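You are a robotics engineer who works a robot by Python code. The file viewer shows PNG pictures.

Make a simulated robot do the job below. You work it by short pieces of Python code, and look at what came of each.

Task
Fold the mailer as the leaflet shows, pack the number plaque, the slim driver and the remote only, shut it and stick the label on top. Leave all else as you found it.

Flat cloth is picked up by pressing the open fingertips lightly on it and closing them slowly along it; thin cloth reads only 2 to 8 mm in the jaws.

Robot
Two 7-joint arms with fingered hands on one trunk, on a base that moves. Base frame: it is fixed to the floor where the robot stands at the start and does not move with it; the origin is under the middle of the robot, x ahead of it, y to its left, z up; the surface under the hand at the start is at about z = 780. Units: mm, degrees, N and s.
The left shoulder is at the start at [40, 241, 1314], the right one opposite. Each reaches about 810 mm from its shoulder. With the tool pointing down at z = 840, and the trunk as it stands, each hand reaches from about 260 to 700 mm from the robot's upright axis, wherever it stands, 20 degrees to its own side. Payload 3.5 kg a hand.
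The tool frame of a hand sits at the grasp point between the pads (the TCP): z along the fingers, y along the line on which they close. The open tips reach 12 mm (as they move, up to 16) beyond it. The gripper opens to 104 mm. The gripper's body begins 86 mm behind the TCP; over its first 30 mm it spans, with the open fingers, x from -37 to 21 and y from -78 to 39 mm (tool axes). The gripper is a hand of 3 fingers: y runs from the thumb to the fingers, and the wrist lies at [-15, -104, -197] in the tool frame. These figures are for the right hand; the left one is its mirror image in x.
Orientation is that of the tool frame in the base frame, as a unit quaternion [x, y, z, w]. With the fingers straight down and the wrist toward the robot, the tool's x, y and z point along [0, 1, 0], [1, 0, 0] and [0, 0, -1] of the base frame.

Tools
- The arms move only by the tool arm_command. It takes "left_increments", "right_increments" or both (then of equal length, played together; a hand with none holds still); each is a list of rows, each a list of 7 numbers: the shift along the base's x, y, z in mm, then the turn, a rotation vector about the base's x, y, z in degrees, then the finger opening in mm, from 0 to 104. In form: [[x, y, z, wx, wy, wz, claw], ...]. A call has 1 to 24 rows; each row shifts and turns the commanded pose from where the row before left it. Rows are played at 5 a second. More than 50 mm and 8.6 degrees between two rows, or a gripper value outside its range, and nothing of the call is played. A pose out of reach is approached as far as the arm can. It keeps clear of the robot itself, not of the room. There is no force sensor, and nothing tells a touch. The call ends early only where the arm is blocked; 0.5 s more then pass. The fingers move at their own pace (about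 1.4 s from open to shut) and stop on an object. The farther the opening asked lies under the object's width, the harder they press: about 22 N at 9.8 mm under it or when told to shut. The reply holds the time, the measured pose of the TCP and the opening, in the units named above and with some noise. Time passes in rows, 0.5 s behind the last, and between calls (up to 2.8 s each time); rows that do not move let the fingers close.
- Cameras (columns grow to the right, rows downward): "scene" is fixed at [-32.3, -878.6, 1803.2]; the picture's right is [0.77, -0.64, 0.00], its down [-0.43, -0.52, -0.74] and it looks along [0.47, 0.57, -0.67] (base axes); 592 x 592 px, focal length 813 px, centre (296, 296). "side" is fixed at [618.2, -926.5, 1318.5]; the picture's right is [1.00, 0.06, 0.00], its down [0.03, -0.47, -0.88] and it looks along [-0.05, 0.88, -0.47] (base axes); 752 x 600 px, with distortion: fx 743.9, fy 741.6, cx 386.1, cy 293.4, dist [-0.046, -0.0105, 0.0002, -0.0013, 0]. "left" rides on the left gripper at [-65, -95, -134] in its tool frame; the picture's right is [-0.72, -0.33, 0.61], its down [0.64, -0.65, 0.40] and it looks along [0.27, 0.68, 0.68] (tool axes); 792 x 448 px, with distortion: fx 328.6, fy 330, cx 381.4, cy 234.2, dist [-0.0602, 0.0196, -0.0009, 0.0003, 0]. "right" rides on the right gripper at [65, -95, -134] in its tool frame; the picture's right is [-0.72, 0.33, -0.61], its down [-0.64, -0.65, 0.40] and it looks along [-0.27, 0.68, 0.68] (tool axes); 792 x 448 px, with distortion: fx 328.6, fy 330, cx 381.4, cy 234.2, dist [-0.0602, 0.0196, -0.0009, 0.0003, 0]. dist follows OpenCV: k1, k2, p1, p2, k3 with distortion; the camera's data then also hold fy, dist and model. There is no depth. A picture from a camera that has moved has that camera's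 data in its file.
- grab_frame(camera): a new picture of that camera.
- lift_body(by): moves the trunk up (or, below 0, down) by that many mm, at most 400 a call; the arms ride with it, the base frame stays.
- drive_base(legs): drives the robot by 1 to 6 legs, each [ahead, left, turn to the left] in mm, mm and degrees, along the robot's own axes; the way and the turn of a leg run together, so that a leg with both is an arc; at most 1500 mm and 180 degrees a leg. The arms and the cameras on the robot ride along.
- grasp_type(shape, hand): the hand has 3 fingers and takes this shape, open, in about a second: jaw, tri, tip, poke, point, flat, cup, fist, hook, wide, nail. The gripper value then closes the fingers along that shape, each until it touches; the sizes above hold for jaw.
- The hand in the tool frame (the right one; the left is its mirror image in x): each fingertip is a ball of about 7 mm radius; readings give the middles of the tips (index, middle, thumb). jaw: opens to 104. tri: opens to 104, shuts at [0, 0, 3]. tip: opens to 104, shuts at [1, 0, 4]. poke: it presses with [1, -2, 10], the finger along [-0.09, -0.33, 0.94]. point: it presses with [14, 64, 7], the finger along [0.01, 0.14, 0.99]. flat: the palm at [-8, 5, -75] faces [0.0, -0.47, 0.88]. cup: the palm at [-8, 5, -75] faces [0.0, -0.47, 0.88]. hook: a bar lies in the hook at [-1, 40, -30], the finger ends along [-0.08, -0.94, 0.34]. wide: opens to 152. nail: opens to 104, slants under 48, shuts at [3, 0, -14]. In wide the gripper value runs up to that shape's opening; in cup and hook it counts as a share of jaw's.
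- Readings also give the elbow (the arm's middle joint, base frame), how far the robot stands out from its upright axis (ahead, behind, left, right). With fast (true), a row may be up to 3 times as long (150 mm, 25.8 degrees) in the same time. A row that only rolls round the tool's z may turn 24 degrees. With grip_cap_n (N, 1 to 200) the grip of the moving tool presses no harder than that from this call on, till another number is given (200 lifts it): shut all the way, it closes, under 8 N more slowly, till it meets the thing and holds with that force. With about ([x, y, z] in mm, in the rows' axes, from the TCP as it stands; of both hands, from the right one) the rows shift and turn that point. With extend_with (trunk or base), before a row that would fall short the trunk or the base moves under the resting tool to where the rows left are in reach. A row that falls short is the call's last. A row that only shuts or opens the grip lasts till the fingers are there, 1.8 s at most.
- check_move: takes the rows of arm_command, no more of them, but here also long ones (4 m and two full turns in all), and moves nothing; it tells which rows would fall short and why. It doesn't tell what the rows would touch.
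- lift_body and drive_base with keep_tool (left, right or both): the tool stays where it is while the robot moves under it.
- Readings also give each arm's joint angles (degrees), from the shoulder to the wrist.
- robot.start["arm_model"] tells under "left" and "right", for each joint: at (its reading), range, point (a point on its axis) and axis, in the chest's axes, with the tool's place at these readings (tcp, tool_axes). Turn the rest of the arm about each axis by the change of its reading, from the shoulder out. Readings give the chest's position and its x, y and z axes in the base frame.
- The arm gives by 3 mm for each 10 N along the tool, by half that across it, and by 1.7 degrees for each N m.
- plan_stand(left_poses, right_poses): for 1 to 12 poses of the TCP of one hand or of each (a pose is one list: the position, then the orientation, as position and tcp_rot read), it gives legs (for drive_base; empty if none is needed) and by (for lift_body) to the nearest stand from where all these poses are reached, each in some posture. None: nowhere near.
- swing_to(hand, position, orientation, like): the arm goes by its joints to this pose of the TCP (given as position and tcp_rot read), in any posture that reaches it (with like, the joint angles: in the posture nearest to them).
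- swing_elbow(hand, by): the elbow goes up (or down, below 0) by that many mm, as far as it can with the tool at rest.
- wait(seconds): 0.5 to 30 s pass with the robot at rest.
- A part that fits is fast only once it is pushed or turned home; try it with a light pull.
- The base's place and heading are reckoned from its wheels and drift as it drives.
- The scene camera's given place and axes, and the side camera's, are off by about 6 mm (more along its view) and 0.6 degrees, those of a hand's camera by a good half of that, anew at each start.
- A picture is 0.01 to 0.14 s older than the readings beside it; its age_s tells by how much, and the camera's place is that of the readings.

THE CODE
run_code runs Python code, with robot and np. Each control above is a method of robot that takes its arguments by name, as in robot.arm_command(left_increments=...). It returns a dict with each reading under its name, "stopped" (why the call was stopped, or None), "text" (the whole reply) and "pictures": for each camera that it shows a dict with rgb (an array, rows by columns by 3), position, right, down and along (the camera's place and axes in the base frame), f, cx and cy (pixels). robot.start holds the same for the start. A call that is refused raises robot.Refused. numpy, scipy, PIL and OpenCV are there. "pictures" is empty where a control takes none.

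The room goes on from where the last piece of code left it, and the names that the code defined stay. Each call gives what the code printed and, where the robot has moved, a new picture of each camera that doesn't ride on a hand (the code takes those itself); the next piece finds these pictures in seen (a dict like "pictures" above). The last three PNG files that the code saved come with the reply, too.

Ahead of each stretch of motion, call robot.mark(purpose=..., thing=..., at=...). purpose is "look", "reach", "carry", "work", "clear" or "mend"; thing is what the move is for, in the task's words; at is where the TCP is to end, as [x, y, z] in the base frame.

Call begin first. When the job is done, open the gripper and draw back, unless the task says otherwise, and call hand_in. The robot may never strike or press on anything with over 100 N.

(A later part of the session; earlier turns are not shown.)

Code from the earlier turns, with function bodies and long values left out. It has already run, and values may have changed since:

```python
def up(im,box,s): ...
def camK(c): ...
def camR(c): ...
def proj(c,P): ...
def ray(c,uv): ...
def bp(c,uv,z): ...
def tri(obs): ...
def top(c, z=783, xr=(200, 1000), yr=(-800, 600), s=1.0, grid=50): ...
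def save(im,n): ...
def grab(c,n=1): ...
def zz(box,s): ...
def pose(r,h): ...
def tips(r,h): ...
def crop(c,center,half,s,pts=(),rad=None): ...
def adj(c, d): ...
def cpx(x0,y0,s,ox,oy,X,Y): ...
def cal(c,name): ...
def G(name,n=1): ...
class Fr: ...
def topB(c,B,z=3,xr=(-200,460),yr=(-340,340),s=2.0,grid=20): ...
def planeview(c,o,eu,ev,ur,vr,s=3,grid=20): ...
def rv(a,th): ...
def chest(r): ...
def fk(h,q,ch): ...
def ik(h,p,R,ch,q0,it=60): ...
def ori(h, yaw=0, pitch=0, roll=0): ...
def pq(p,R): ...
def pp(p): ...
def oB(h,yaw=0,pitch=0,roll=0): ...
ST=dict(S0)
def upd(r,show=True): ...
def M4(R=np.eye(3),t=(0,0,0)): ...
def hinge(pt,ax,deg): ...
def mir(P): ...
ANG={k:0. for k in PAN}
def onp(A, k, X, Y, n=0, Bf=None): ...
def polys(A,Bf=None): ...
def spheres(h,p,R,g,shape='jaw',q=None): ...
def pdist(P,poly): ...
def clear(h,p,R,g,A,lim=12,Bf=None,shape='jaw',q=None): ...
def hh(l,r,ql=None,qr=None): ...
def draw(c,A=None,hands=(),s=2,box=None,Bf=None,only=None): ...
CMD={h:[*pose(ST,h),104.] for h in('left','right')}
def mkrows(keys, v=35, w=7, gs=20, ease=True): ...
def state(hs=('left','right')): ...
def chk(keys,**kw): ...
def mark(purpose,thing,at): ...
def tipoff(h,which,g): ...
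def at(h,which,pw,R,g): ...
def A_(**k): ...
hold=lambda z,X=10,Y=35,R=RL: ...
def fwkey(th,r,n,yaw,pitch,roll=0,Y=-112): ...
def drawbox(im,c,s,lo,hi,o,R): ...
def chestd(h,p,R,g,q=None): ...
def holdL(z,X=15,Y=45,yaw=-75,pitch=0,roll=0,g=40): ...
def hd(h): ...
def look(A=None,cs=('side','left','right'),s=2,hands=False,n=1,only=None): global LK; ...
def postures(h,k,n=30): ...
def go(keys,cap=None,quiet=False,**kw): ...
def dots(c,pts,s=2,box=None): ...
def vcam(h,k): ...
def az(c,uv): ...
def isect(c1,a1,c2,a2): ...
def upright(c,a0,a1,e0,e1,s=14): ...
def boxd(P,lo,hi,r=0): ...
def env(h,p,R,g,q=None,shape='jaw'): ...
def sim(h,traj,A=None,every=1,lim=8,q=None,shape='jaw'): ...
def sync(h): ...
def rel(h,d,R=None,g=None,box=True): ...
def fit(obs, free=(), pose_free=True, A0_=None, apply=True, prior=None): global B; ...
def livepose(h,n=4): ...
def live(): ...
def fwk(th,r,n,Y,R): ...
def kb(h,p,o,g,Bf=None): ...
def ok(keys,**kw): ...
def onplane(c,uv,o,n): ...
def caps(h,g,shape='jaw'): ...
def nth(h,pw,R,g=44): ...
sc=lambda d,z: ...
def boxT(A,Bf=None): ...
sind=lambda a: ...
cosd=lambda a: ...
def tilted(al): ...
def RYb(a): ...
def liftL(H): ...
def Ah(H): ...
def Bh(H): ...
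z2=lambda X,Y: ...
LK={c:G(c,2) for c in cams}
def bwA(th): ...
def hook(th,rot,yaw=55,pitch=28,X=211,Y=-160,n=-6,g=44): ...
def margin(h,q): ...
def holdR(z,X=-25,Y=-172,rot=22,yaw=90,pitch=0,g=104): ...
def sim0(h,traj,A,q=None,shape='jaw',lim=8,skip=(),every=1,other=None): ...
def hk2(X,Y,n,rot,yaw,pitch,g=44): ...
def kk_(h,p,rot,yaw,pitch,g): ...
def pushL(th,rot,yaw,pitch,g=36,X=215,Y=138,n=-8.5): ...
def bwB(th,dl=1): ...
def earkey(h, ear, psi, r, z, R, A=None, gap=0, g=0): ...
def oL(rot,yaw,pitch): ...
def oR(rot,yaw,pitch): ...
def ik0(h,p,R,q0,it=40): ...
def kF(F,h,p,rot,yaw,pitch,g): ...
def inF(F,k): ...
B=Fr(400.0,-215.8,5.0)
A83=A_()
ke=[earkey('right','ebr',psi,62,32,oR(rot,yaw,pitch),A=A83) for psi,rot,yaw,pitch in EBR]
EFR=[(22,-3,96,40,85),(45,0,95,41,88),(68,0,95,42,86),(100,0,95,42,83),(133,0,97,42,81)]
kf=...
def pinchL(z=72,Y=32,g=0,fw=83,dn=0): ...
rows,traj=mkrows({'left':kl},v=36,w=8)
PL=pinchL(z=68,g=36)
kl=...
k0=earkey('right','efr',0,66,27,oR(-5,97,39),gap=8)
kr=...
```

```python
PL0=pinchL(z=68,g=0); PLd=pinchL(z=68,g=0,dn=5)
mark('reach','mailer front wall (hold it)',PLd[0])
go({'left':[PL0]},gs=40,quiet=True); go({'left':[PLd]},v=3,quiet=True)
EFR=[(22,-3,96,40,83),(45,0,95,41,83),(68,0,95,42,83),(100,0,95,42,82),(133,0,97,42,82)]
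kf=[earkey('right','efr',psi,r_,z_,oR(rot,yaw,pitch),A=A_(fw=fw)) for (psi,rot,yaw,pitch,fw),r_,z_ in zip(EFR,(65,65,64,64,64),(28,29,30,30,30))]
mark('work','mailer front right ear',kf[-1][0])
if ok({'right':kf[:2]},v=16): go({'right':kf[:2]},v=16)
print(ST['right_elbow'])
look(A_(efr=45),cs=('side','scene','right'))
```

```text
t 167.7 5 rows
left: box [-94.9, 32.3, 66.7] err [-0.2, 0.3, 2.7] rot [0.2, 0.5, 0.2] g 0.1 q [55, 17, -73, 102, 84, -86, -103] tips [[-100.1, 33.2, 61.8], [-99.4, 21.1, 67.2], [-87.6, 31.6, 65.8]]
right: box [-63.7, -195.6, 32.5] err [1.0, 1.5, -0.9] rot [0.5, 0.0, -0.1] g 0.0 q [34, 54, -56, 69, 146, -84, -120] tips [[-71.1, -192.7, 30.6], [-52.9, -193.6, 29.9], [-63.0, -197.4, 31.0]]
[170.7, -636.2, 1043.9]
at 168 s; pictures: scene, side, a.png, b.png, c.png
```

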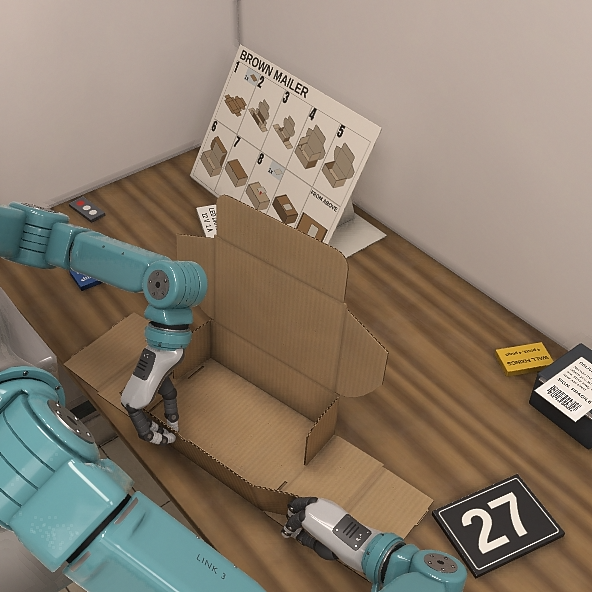

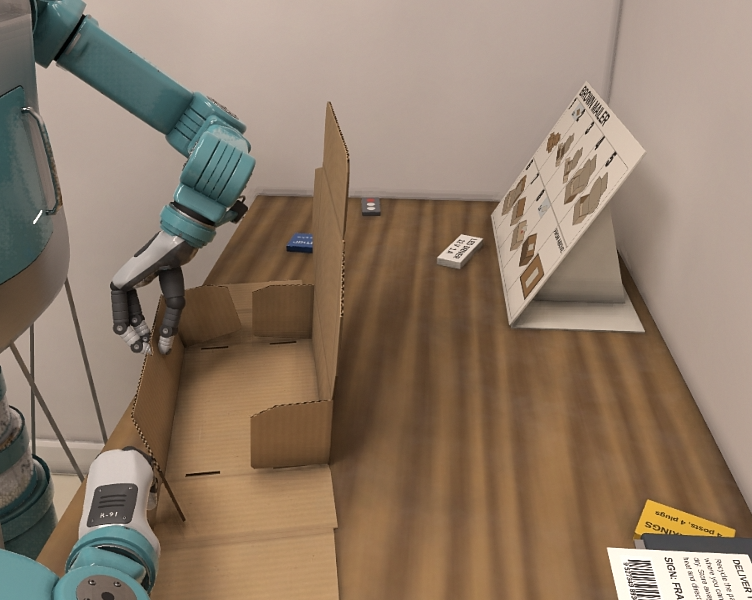

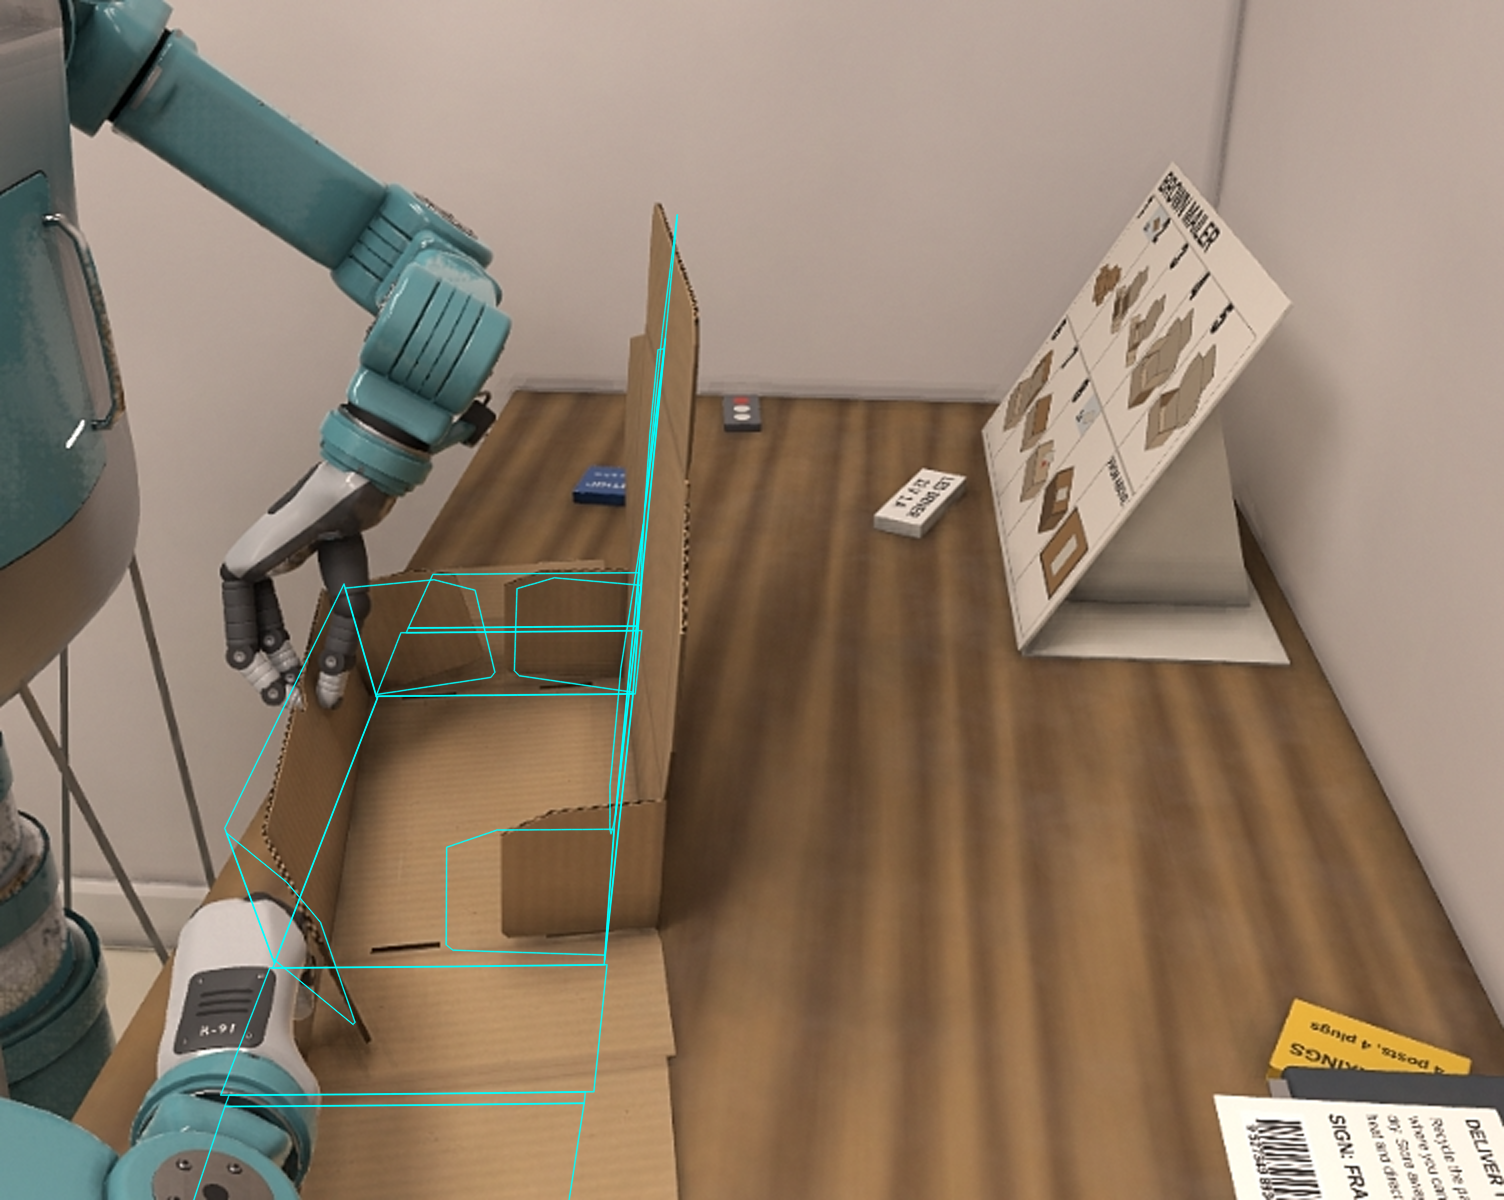

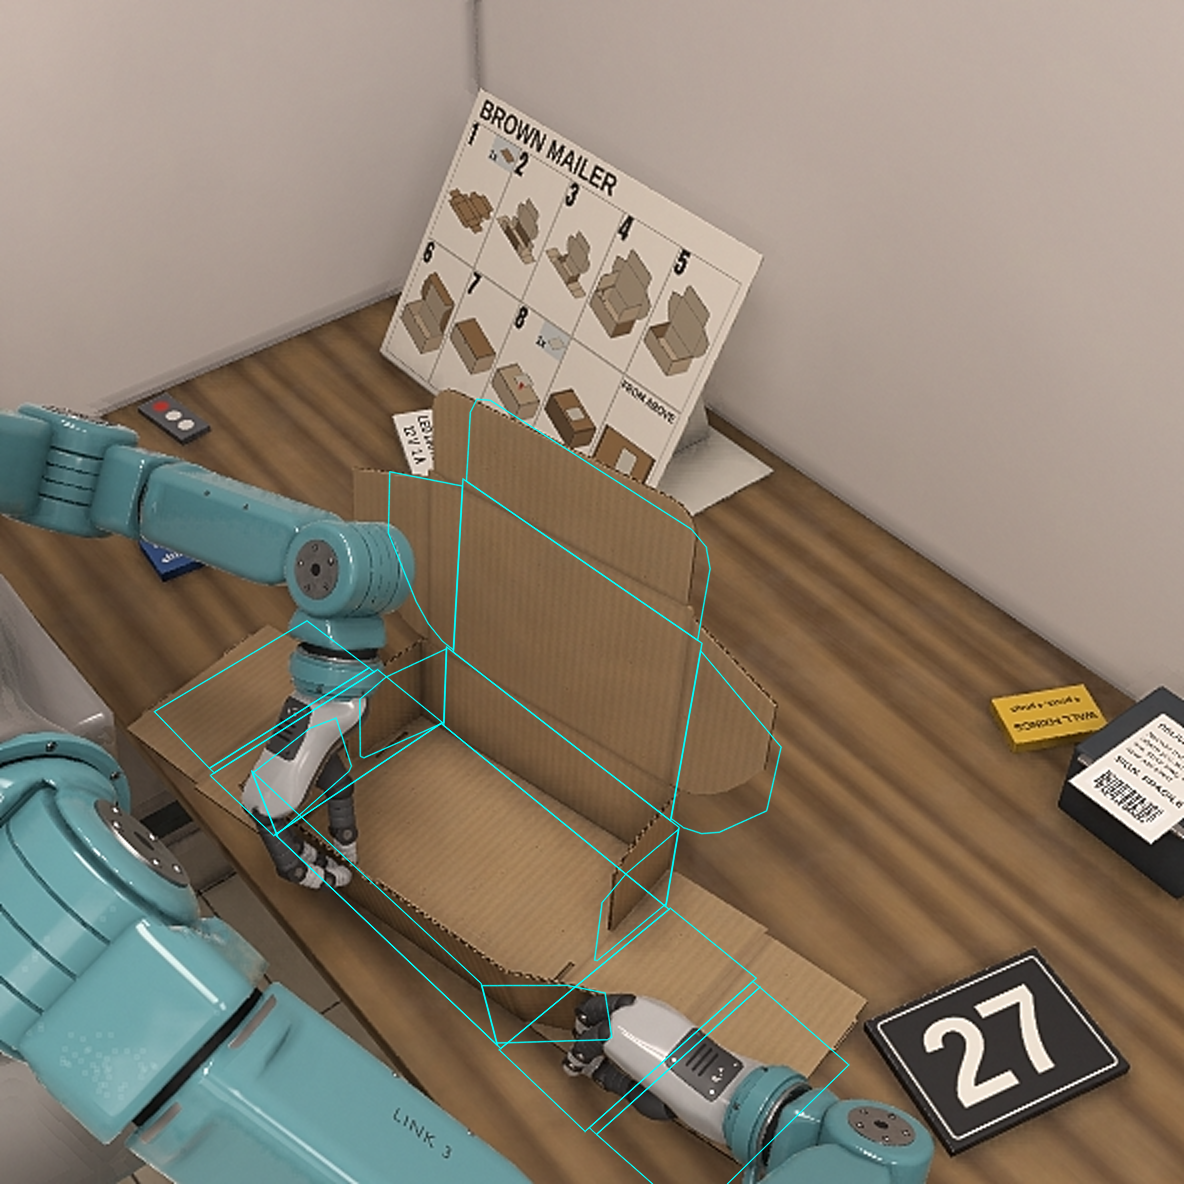

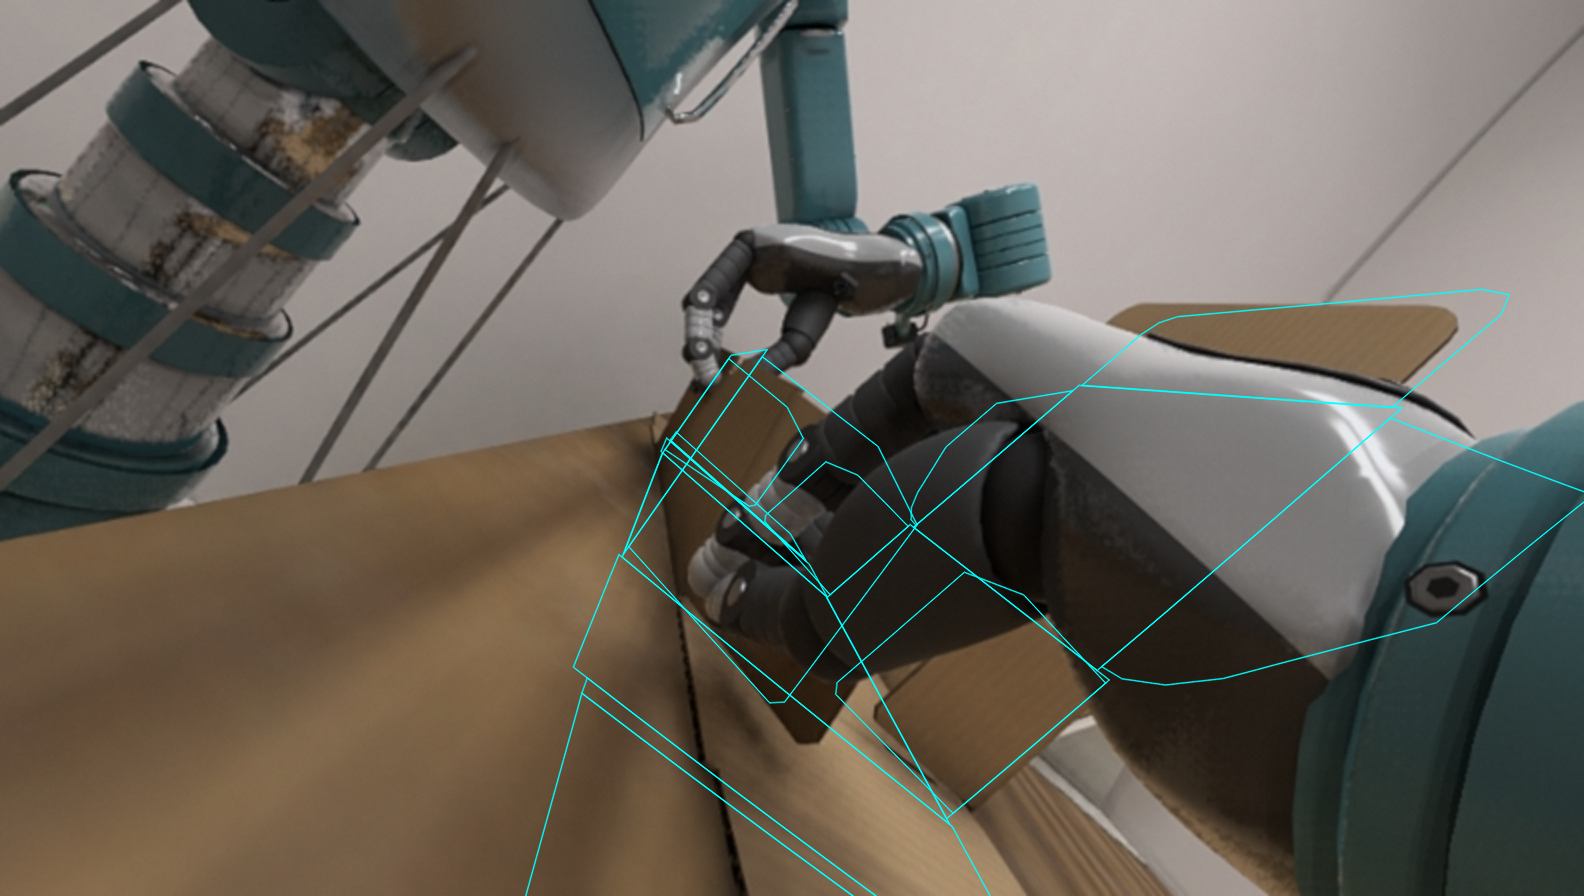

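```python
obs=[('side','base',-64,-127.4,1.5,z2(372,950)),('side','base',-28,-127.4,1.5,z2(439,944)),('side','base',-64,127.4,1.5,z2(403,697)),('side','base',28,127.4,1.5,z2(541,687)),('side','base',64,127.4,1.5,z2(592,683)),
('side','sr',88,-221.5,1.5,z2(675,1055)),('side','il',81,314.5,1.5,z2(604,560)),('side','efr',-92,-211,0,z2(368,1040)),('side','ebr',92,-211,0,z2(503,934)),('side','ebr',157,-212.5,0,z2(502,834)),('side','dl',309.5,202,0,z2(630,338)),('side','fw',-175.5,-130.5,0,z2(264,832)),
('scene','ir',81,-314.5,1.5,z2(867,1002)),('scene','il',-81,314.5,1.5,z2(129,729)),('scene','il',81,314.5,1.5,z2(267,626)),('scene','dl',309.5,202,0,z2(354,467)),('scene','dr',309.5,-202,0,z2(776,704)),('scene','ebr',92,-211,0,z2(611,928)),
('right','efr',-92,-211,0,z2(813,742))]
Bq=B
fit(obs,free=('bw','lid','fw','efr','ebr','base','dz'),A0_=A_(efr=22))
state()
print(clear('right',*pose(ST,'right'),0,ANG,lim=10))
for c,f in zip(('side','scene','left'),'abc'): save(draw(LK[c],ANG,[],2),f+'.png')
```

```text
pose [410.0, -204.8, 12.1] {'bw': 85.5, 'lid': -0.8, 'fw': 77.1, 'efr': 22.8, 'ebr': 86.6, 'base': 0.5, 'dz': -0.0} res [0.8, 0.4, 0.4, 0.5, 0.6, 1.2, 0.3, 0.3, 0.8, 0.1, 0.3, 1.4, 0.2, 1.5, 1.3, 1.3, 3.3, 1.1, 0.9]
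left: box [-102.4, 35.1, 66.7] err [-0.2, 0.3, 2.7] rot [0.2, 0.5, 0.2] g 0.1 q [55, 17, -73, 102, 84, -86, -103] tips [[-107.4, 36.5, 61.8], [-108.2, 24.5, 67.2], [-95.1, 33.5, 65.8]]
right: box [-99.3, -195.0, 32.5] err [1.0, 1.5, -0.9] rot [0.5, 0.0, -0.1] g 0.0 q [34, 54, -56, 69, 146, -84, -120] tips [[-106.3, -191.2, 30.6], [-88.4, -194.3, 29.9], [-98.9, -196.8, 31.0]]
{'efr:middle': -3.2}
at 168 s; pictures: a.png, b.png, c.png
```

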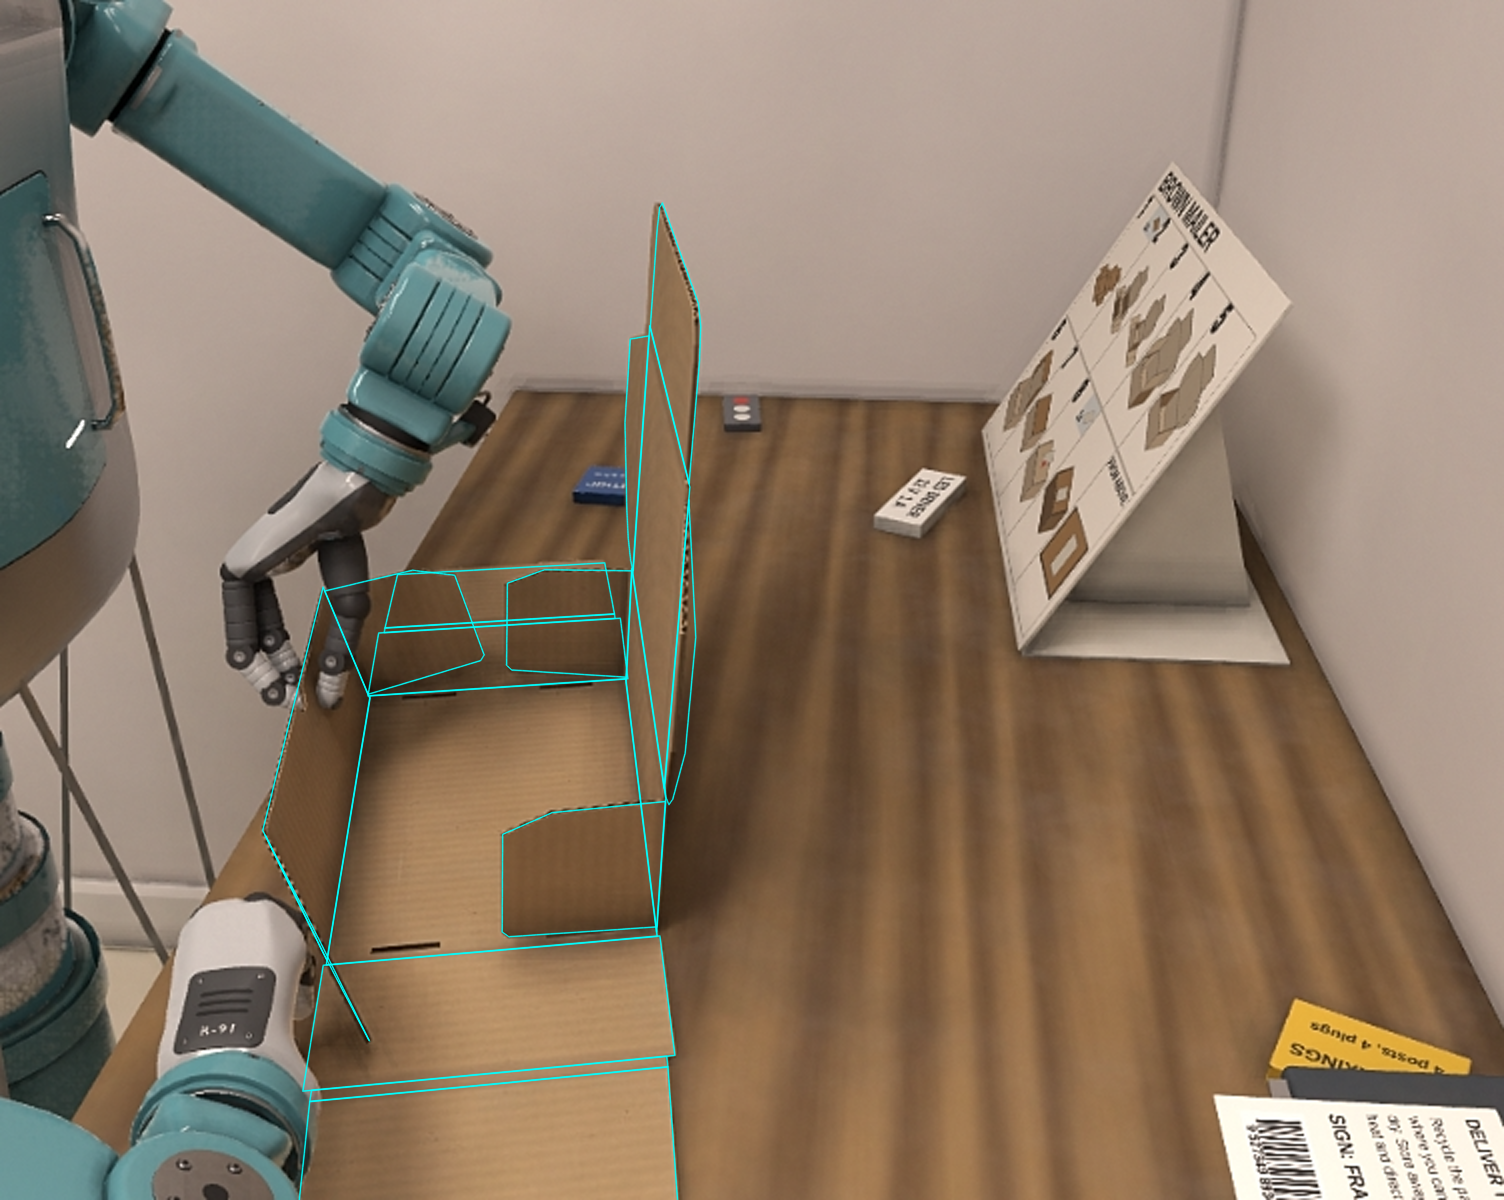

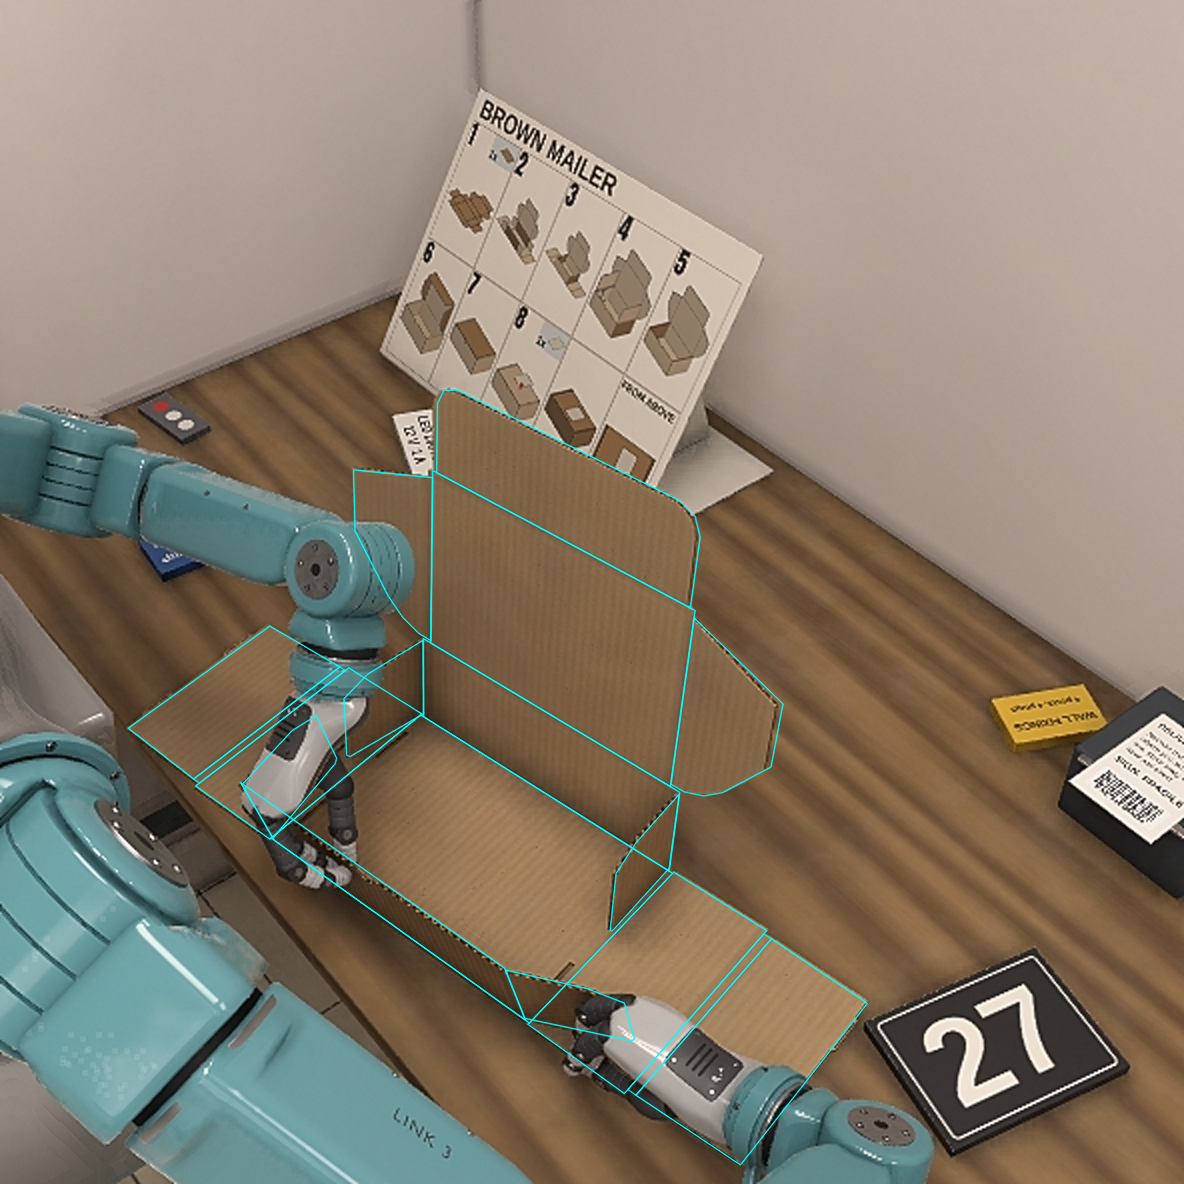

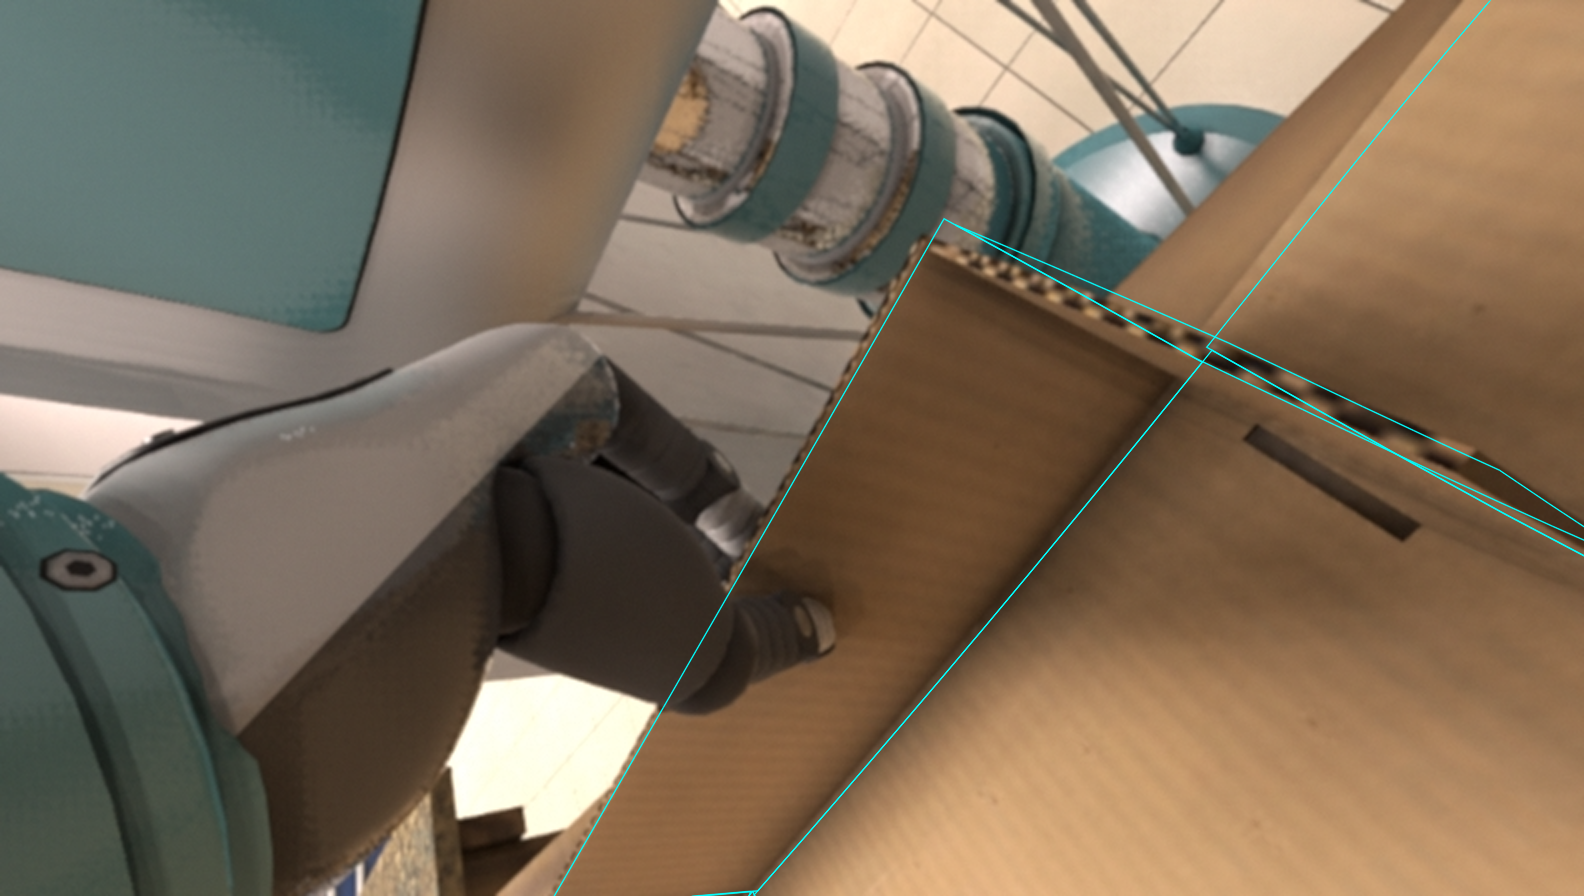

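```python
Rp=oB('left',-180,-3,20)
PH=(B.w((-91.5,35,57.0)),Rp,0)
mark('mend','mailer front wall (hold it upright and firm)',PH[0])
go({'left':[(B.w((-93,35,64.5)),Rp,0),PH]},v=5,w=4)
kf=[earkey('right','efr',psi,64,30,oR(0,92,41),A=A_(fw=86)) for psi in (30,48)]
mark('work','mailer front right ear',kf[-1][0])
if ok({'right':kf},v=10): go({'right':kf},v=10)
look(A_(efr=48,fw=86),cs=('side','scene'))
```

```text
t 169.0 5 rows
left: box [-92.7, 35.7, 65.9] err [-1.3, 0.5, 8.9] rot [-0.5, 1.0, -0.2] g 0.1 q [53, 18, -70, 100, 87, -85, -102] tips [[-98.0, 36.6, 61.8], [-98.5, 24.1, 65.7], [-86.2, 33.8, 64.8]]
right: box [-99.8, -195.4, 32.4] err [0.6, 1.0, -1.0] rot [0.5, 0.0, -0.1] g 0.0 q [34, 54, -56, 68, 146, -84, -120] tips [[-106.8, -191.6, 30.5], [-88.5, -194.2, 29.8], [-99.4, -197.2, 30.9]]
t 170.8 6 rows
left: box [-92.4, 35.7, 65.9] err [-1.0, 0.5, 8.9] rot [-0.5, 0.8, -0.3] g 0.1 q [53, 18, -70, 100, 87, -85, -102] tips [[-97.7, 36.5, 61.8], [-98.3, 24.1, 65.7], [-85.9, 33.7, 64.9]]
right: box [-58.4, -191.2, 34.4] err [-0.2, 1.8, -0.3] rot [0.2, 0.1, -0.2] g 0.0 q [43, 44, -57, 54, 140, -92, -118] tips [[-65.6, -188.0, 32.5], [-47.1, -189.3, 31.7], [-57.8, -193.1, 32.9]]
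at 171 s; pictures: scene, side, a.png, b.png
```

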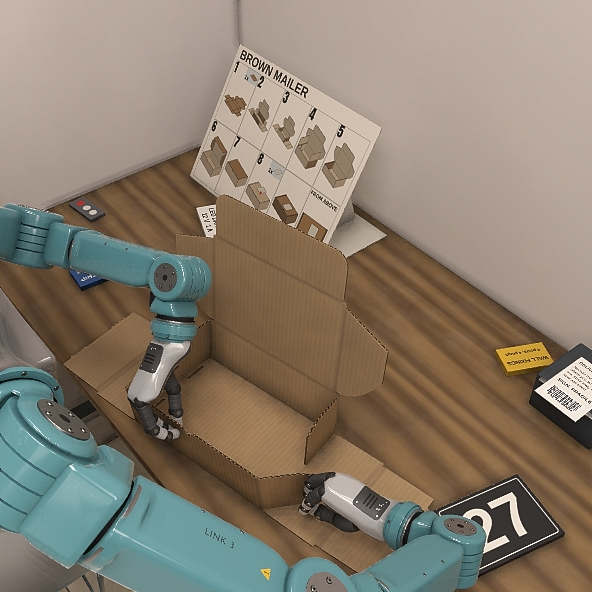

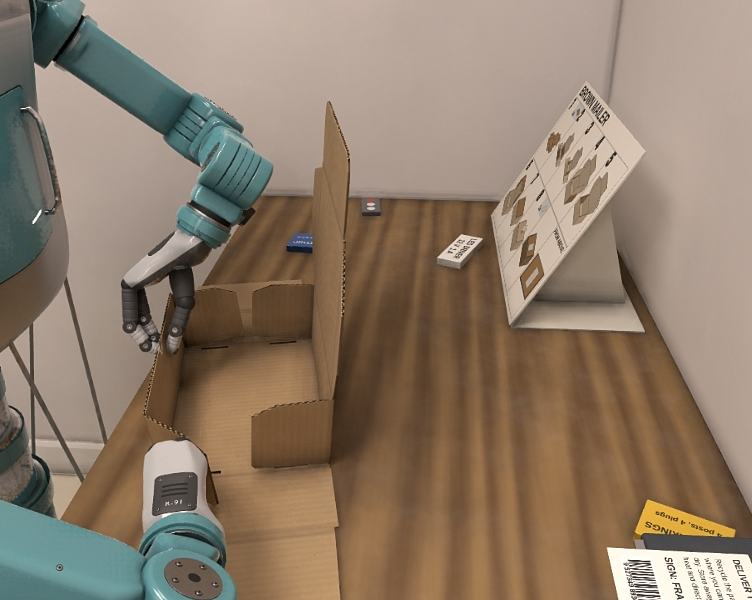

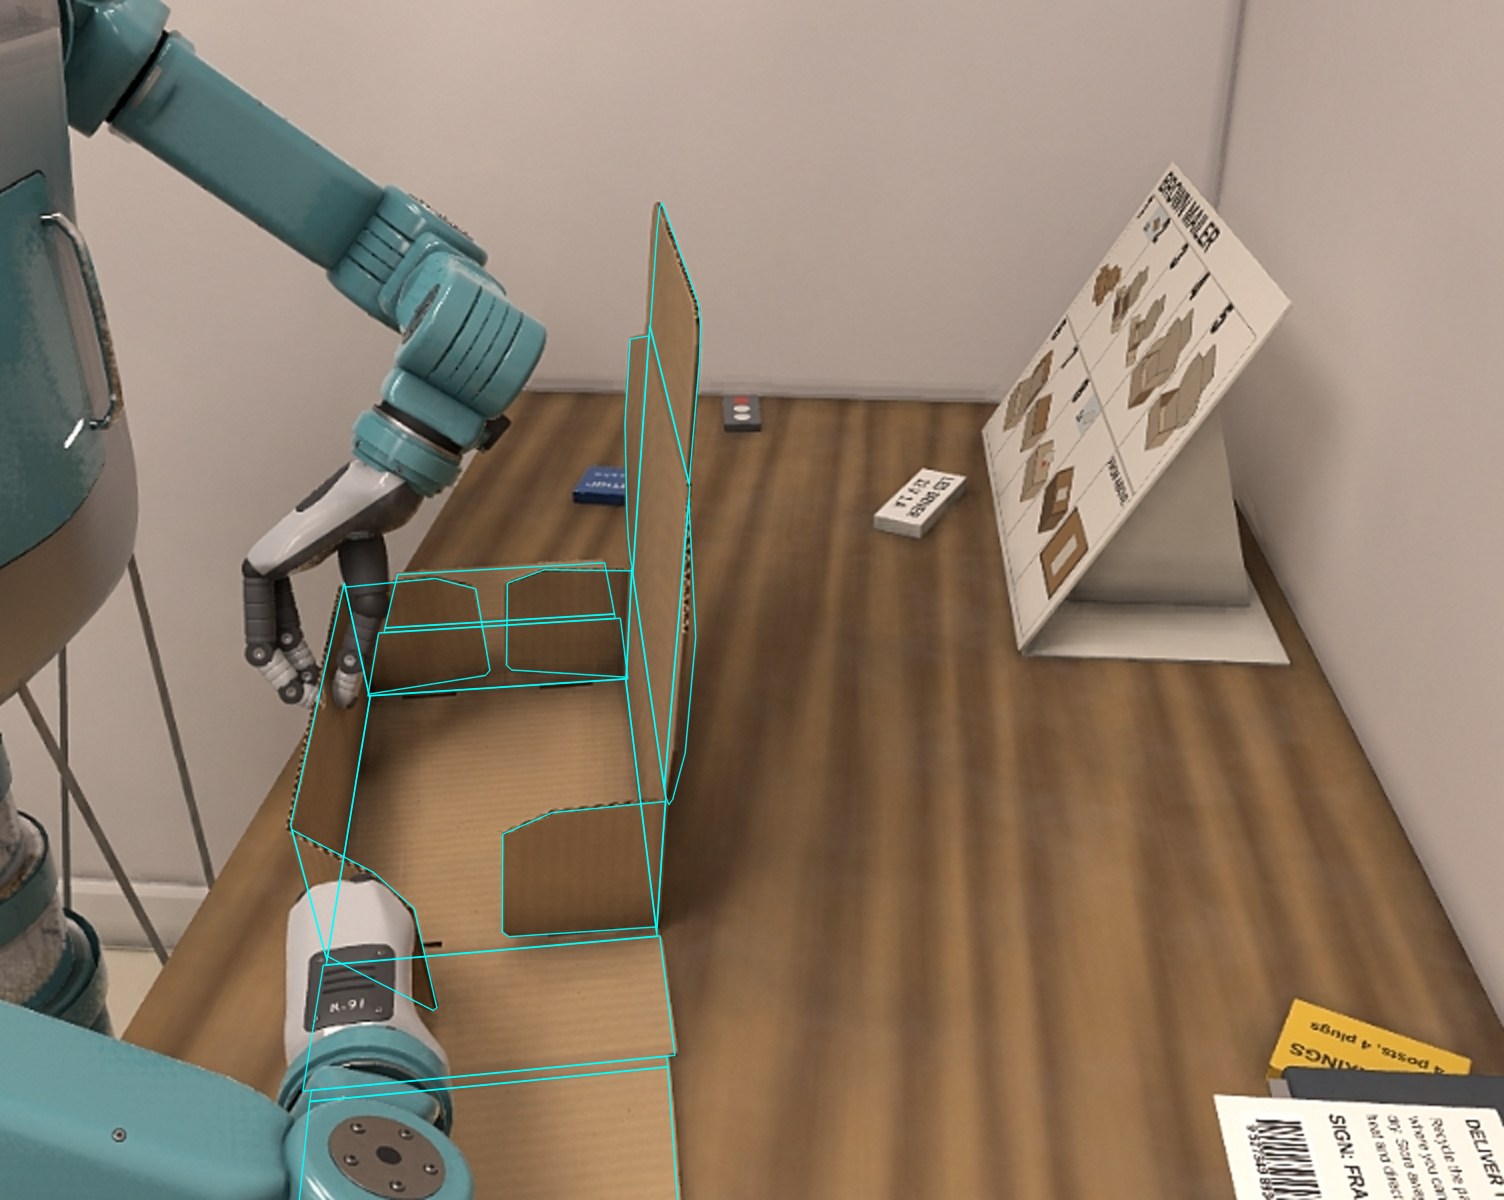

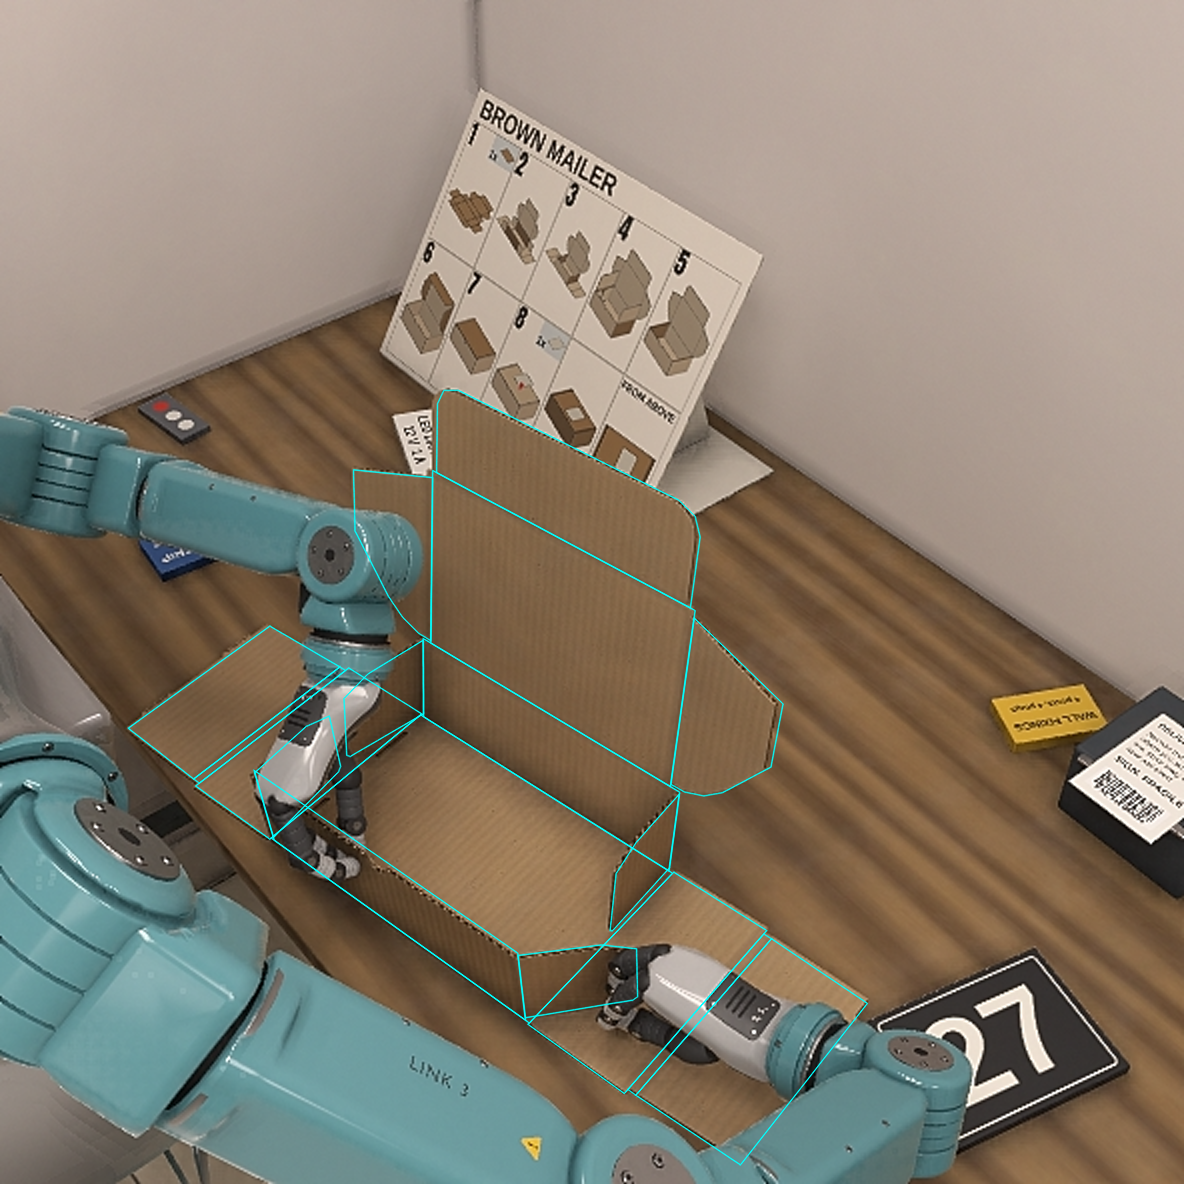

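```python
ANG.update(fw=85.5,base=0,dz=0)
kf=[earkey('right','efr',psi,64,30,oR(0,yaw,pitch)) for psi,yaw,pitch in ((72,92,42),(102,93,42),(132,95,42))]
for k,psi in zip(kf,(72,102,132)): print(clear('right',*k,A_(efr=psi),lim=10))
if ok({'right':kf},v=16): go({'right':kf},v=16,quiet=True)
kr=[(B.w((-27,-136,40)),oR(0,93,41),0),(B.w((-28,-175,46)),oR(0,91,39),0)]
mark('clear','mailer front right ear',kr[-1][0])
go({'right':kr},v=22); print(ST['right_elbow'])
look(A_(efr=87),cs=('side','scene','right'))
```

```text
{'efr:index': 8.3, 'efr:middle': -0.1}
{'efr:index': -0.5, 'efr:middle': 1.0}
{'efr:index': -0.1, 'efr:middle': 9.7}
t 174.1 5 rows
left: box [-92.5, 35.7, 65.8] err [-1.1, 0.5, 8.8] rot [-0.5, 1.0, -0.2] g 0.1 q [53, 18, -70, 99, 87, -85, -102] tips [[-97.8, 36.5, 61.7], [-98.3, 24.1, 65.6], [-86.0, 33.7, 64.7]]
right: box [-27.8, -173.3, 45.7] err [-0.2, 1.7, -0.3] rot [0.4, -0.0, 0.2] g 0.0 q [46, 42, -56, 56, 138, -89, -113] tips [[-35.1, -169.0, 44.6], [-16.6, -171.6, 43.0], [-27.3, -175.2, 44.3]]
[227.3, -588.7, 1032.2]
at 174 s; pictures: scene, side, a.png, b.png, c.png
```

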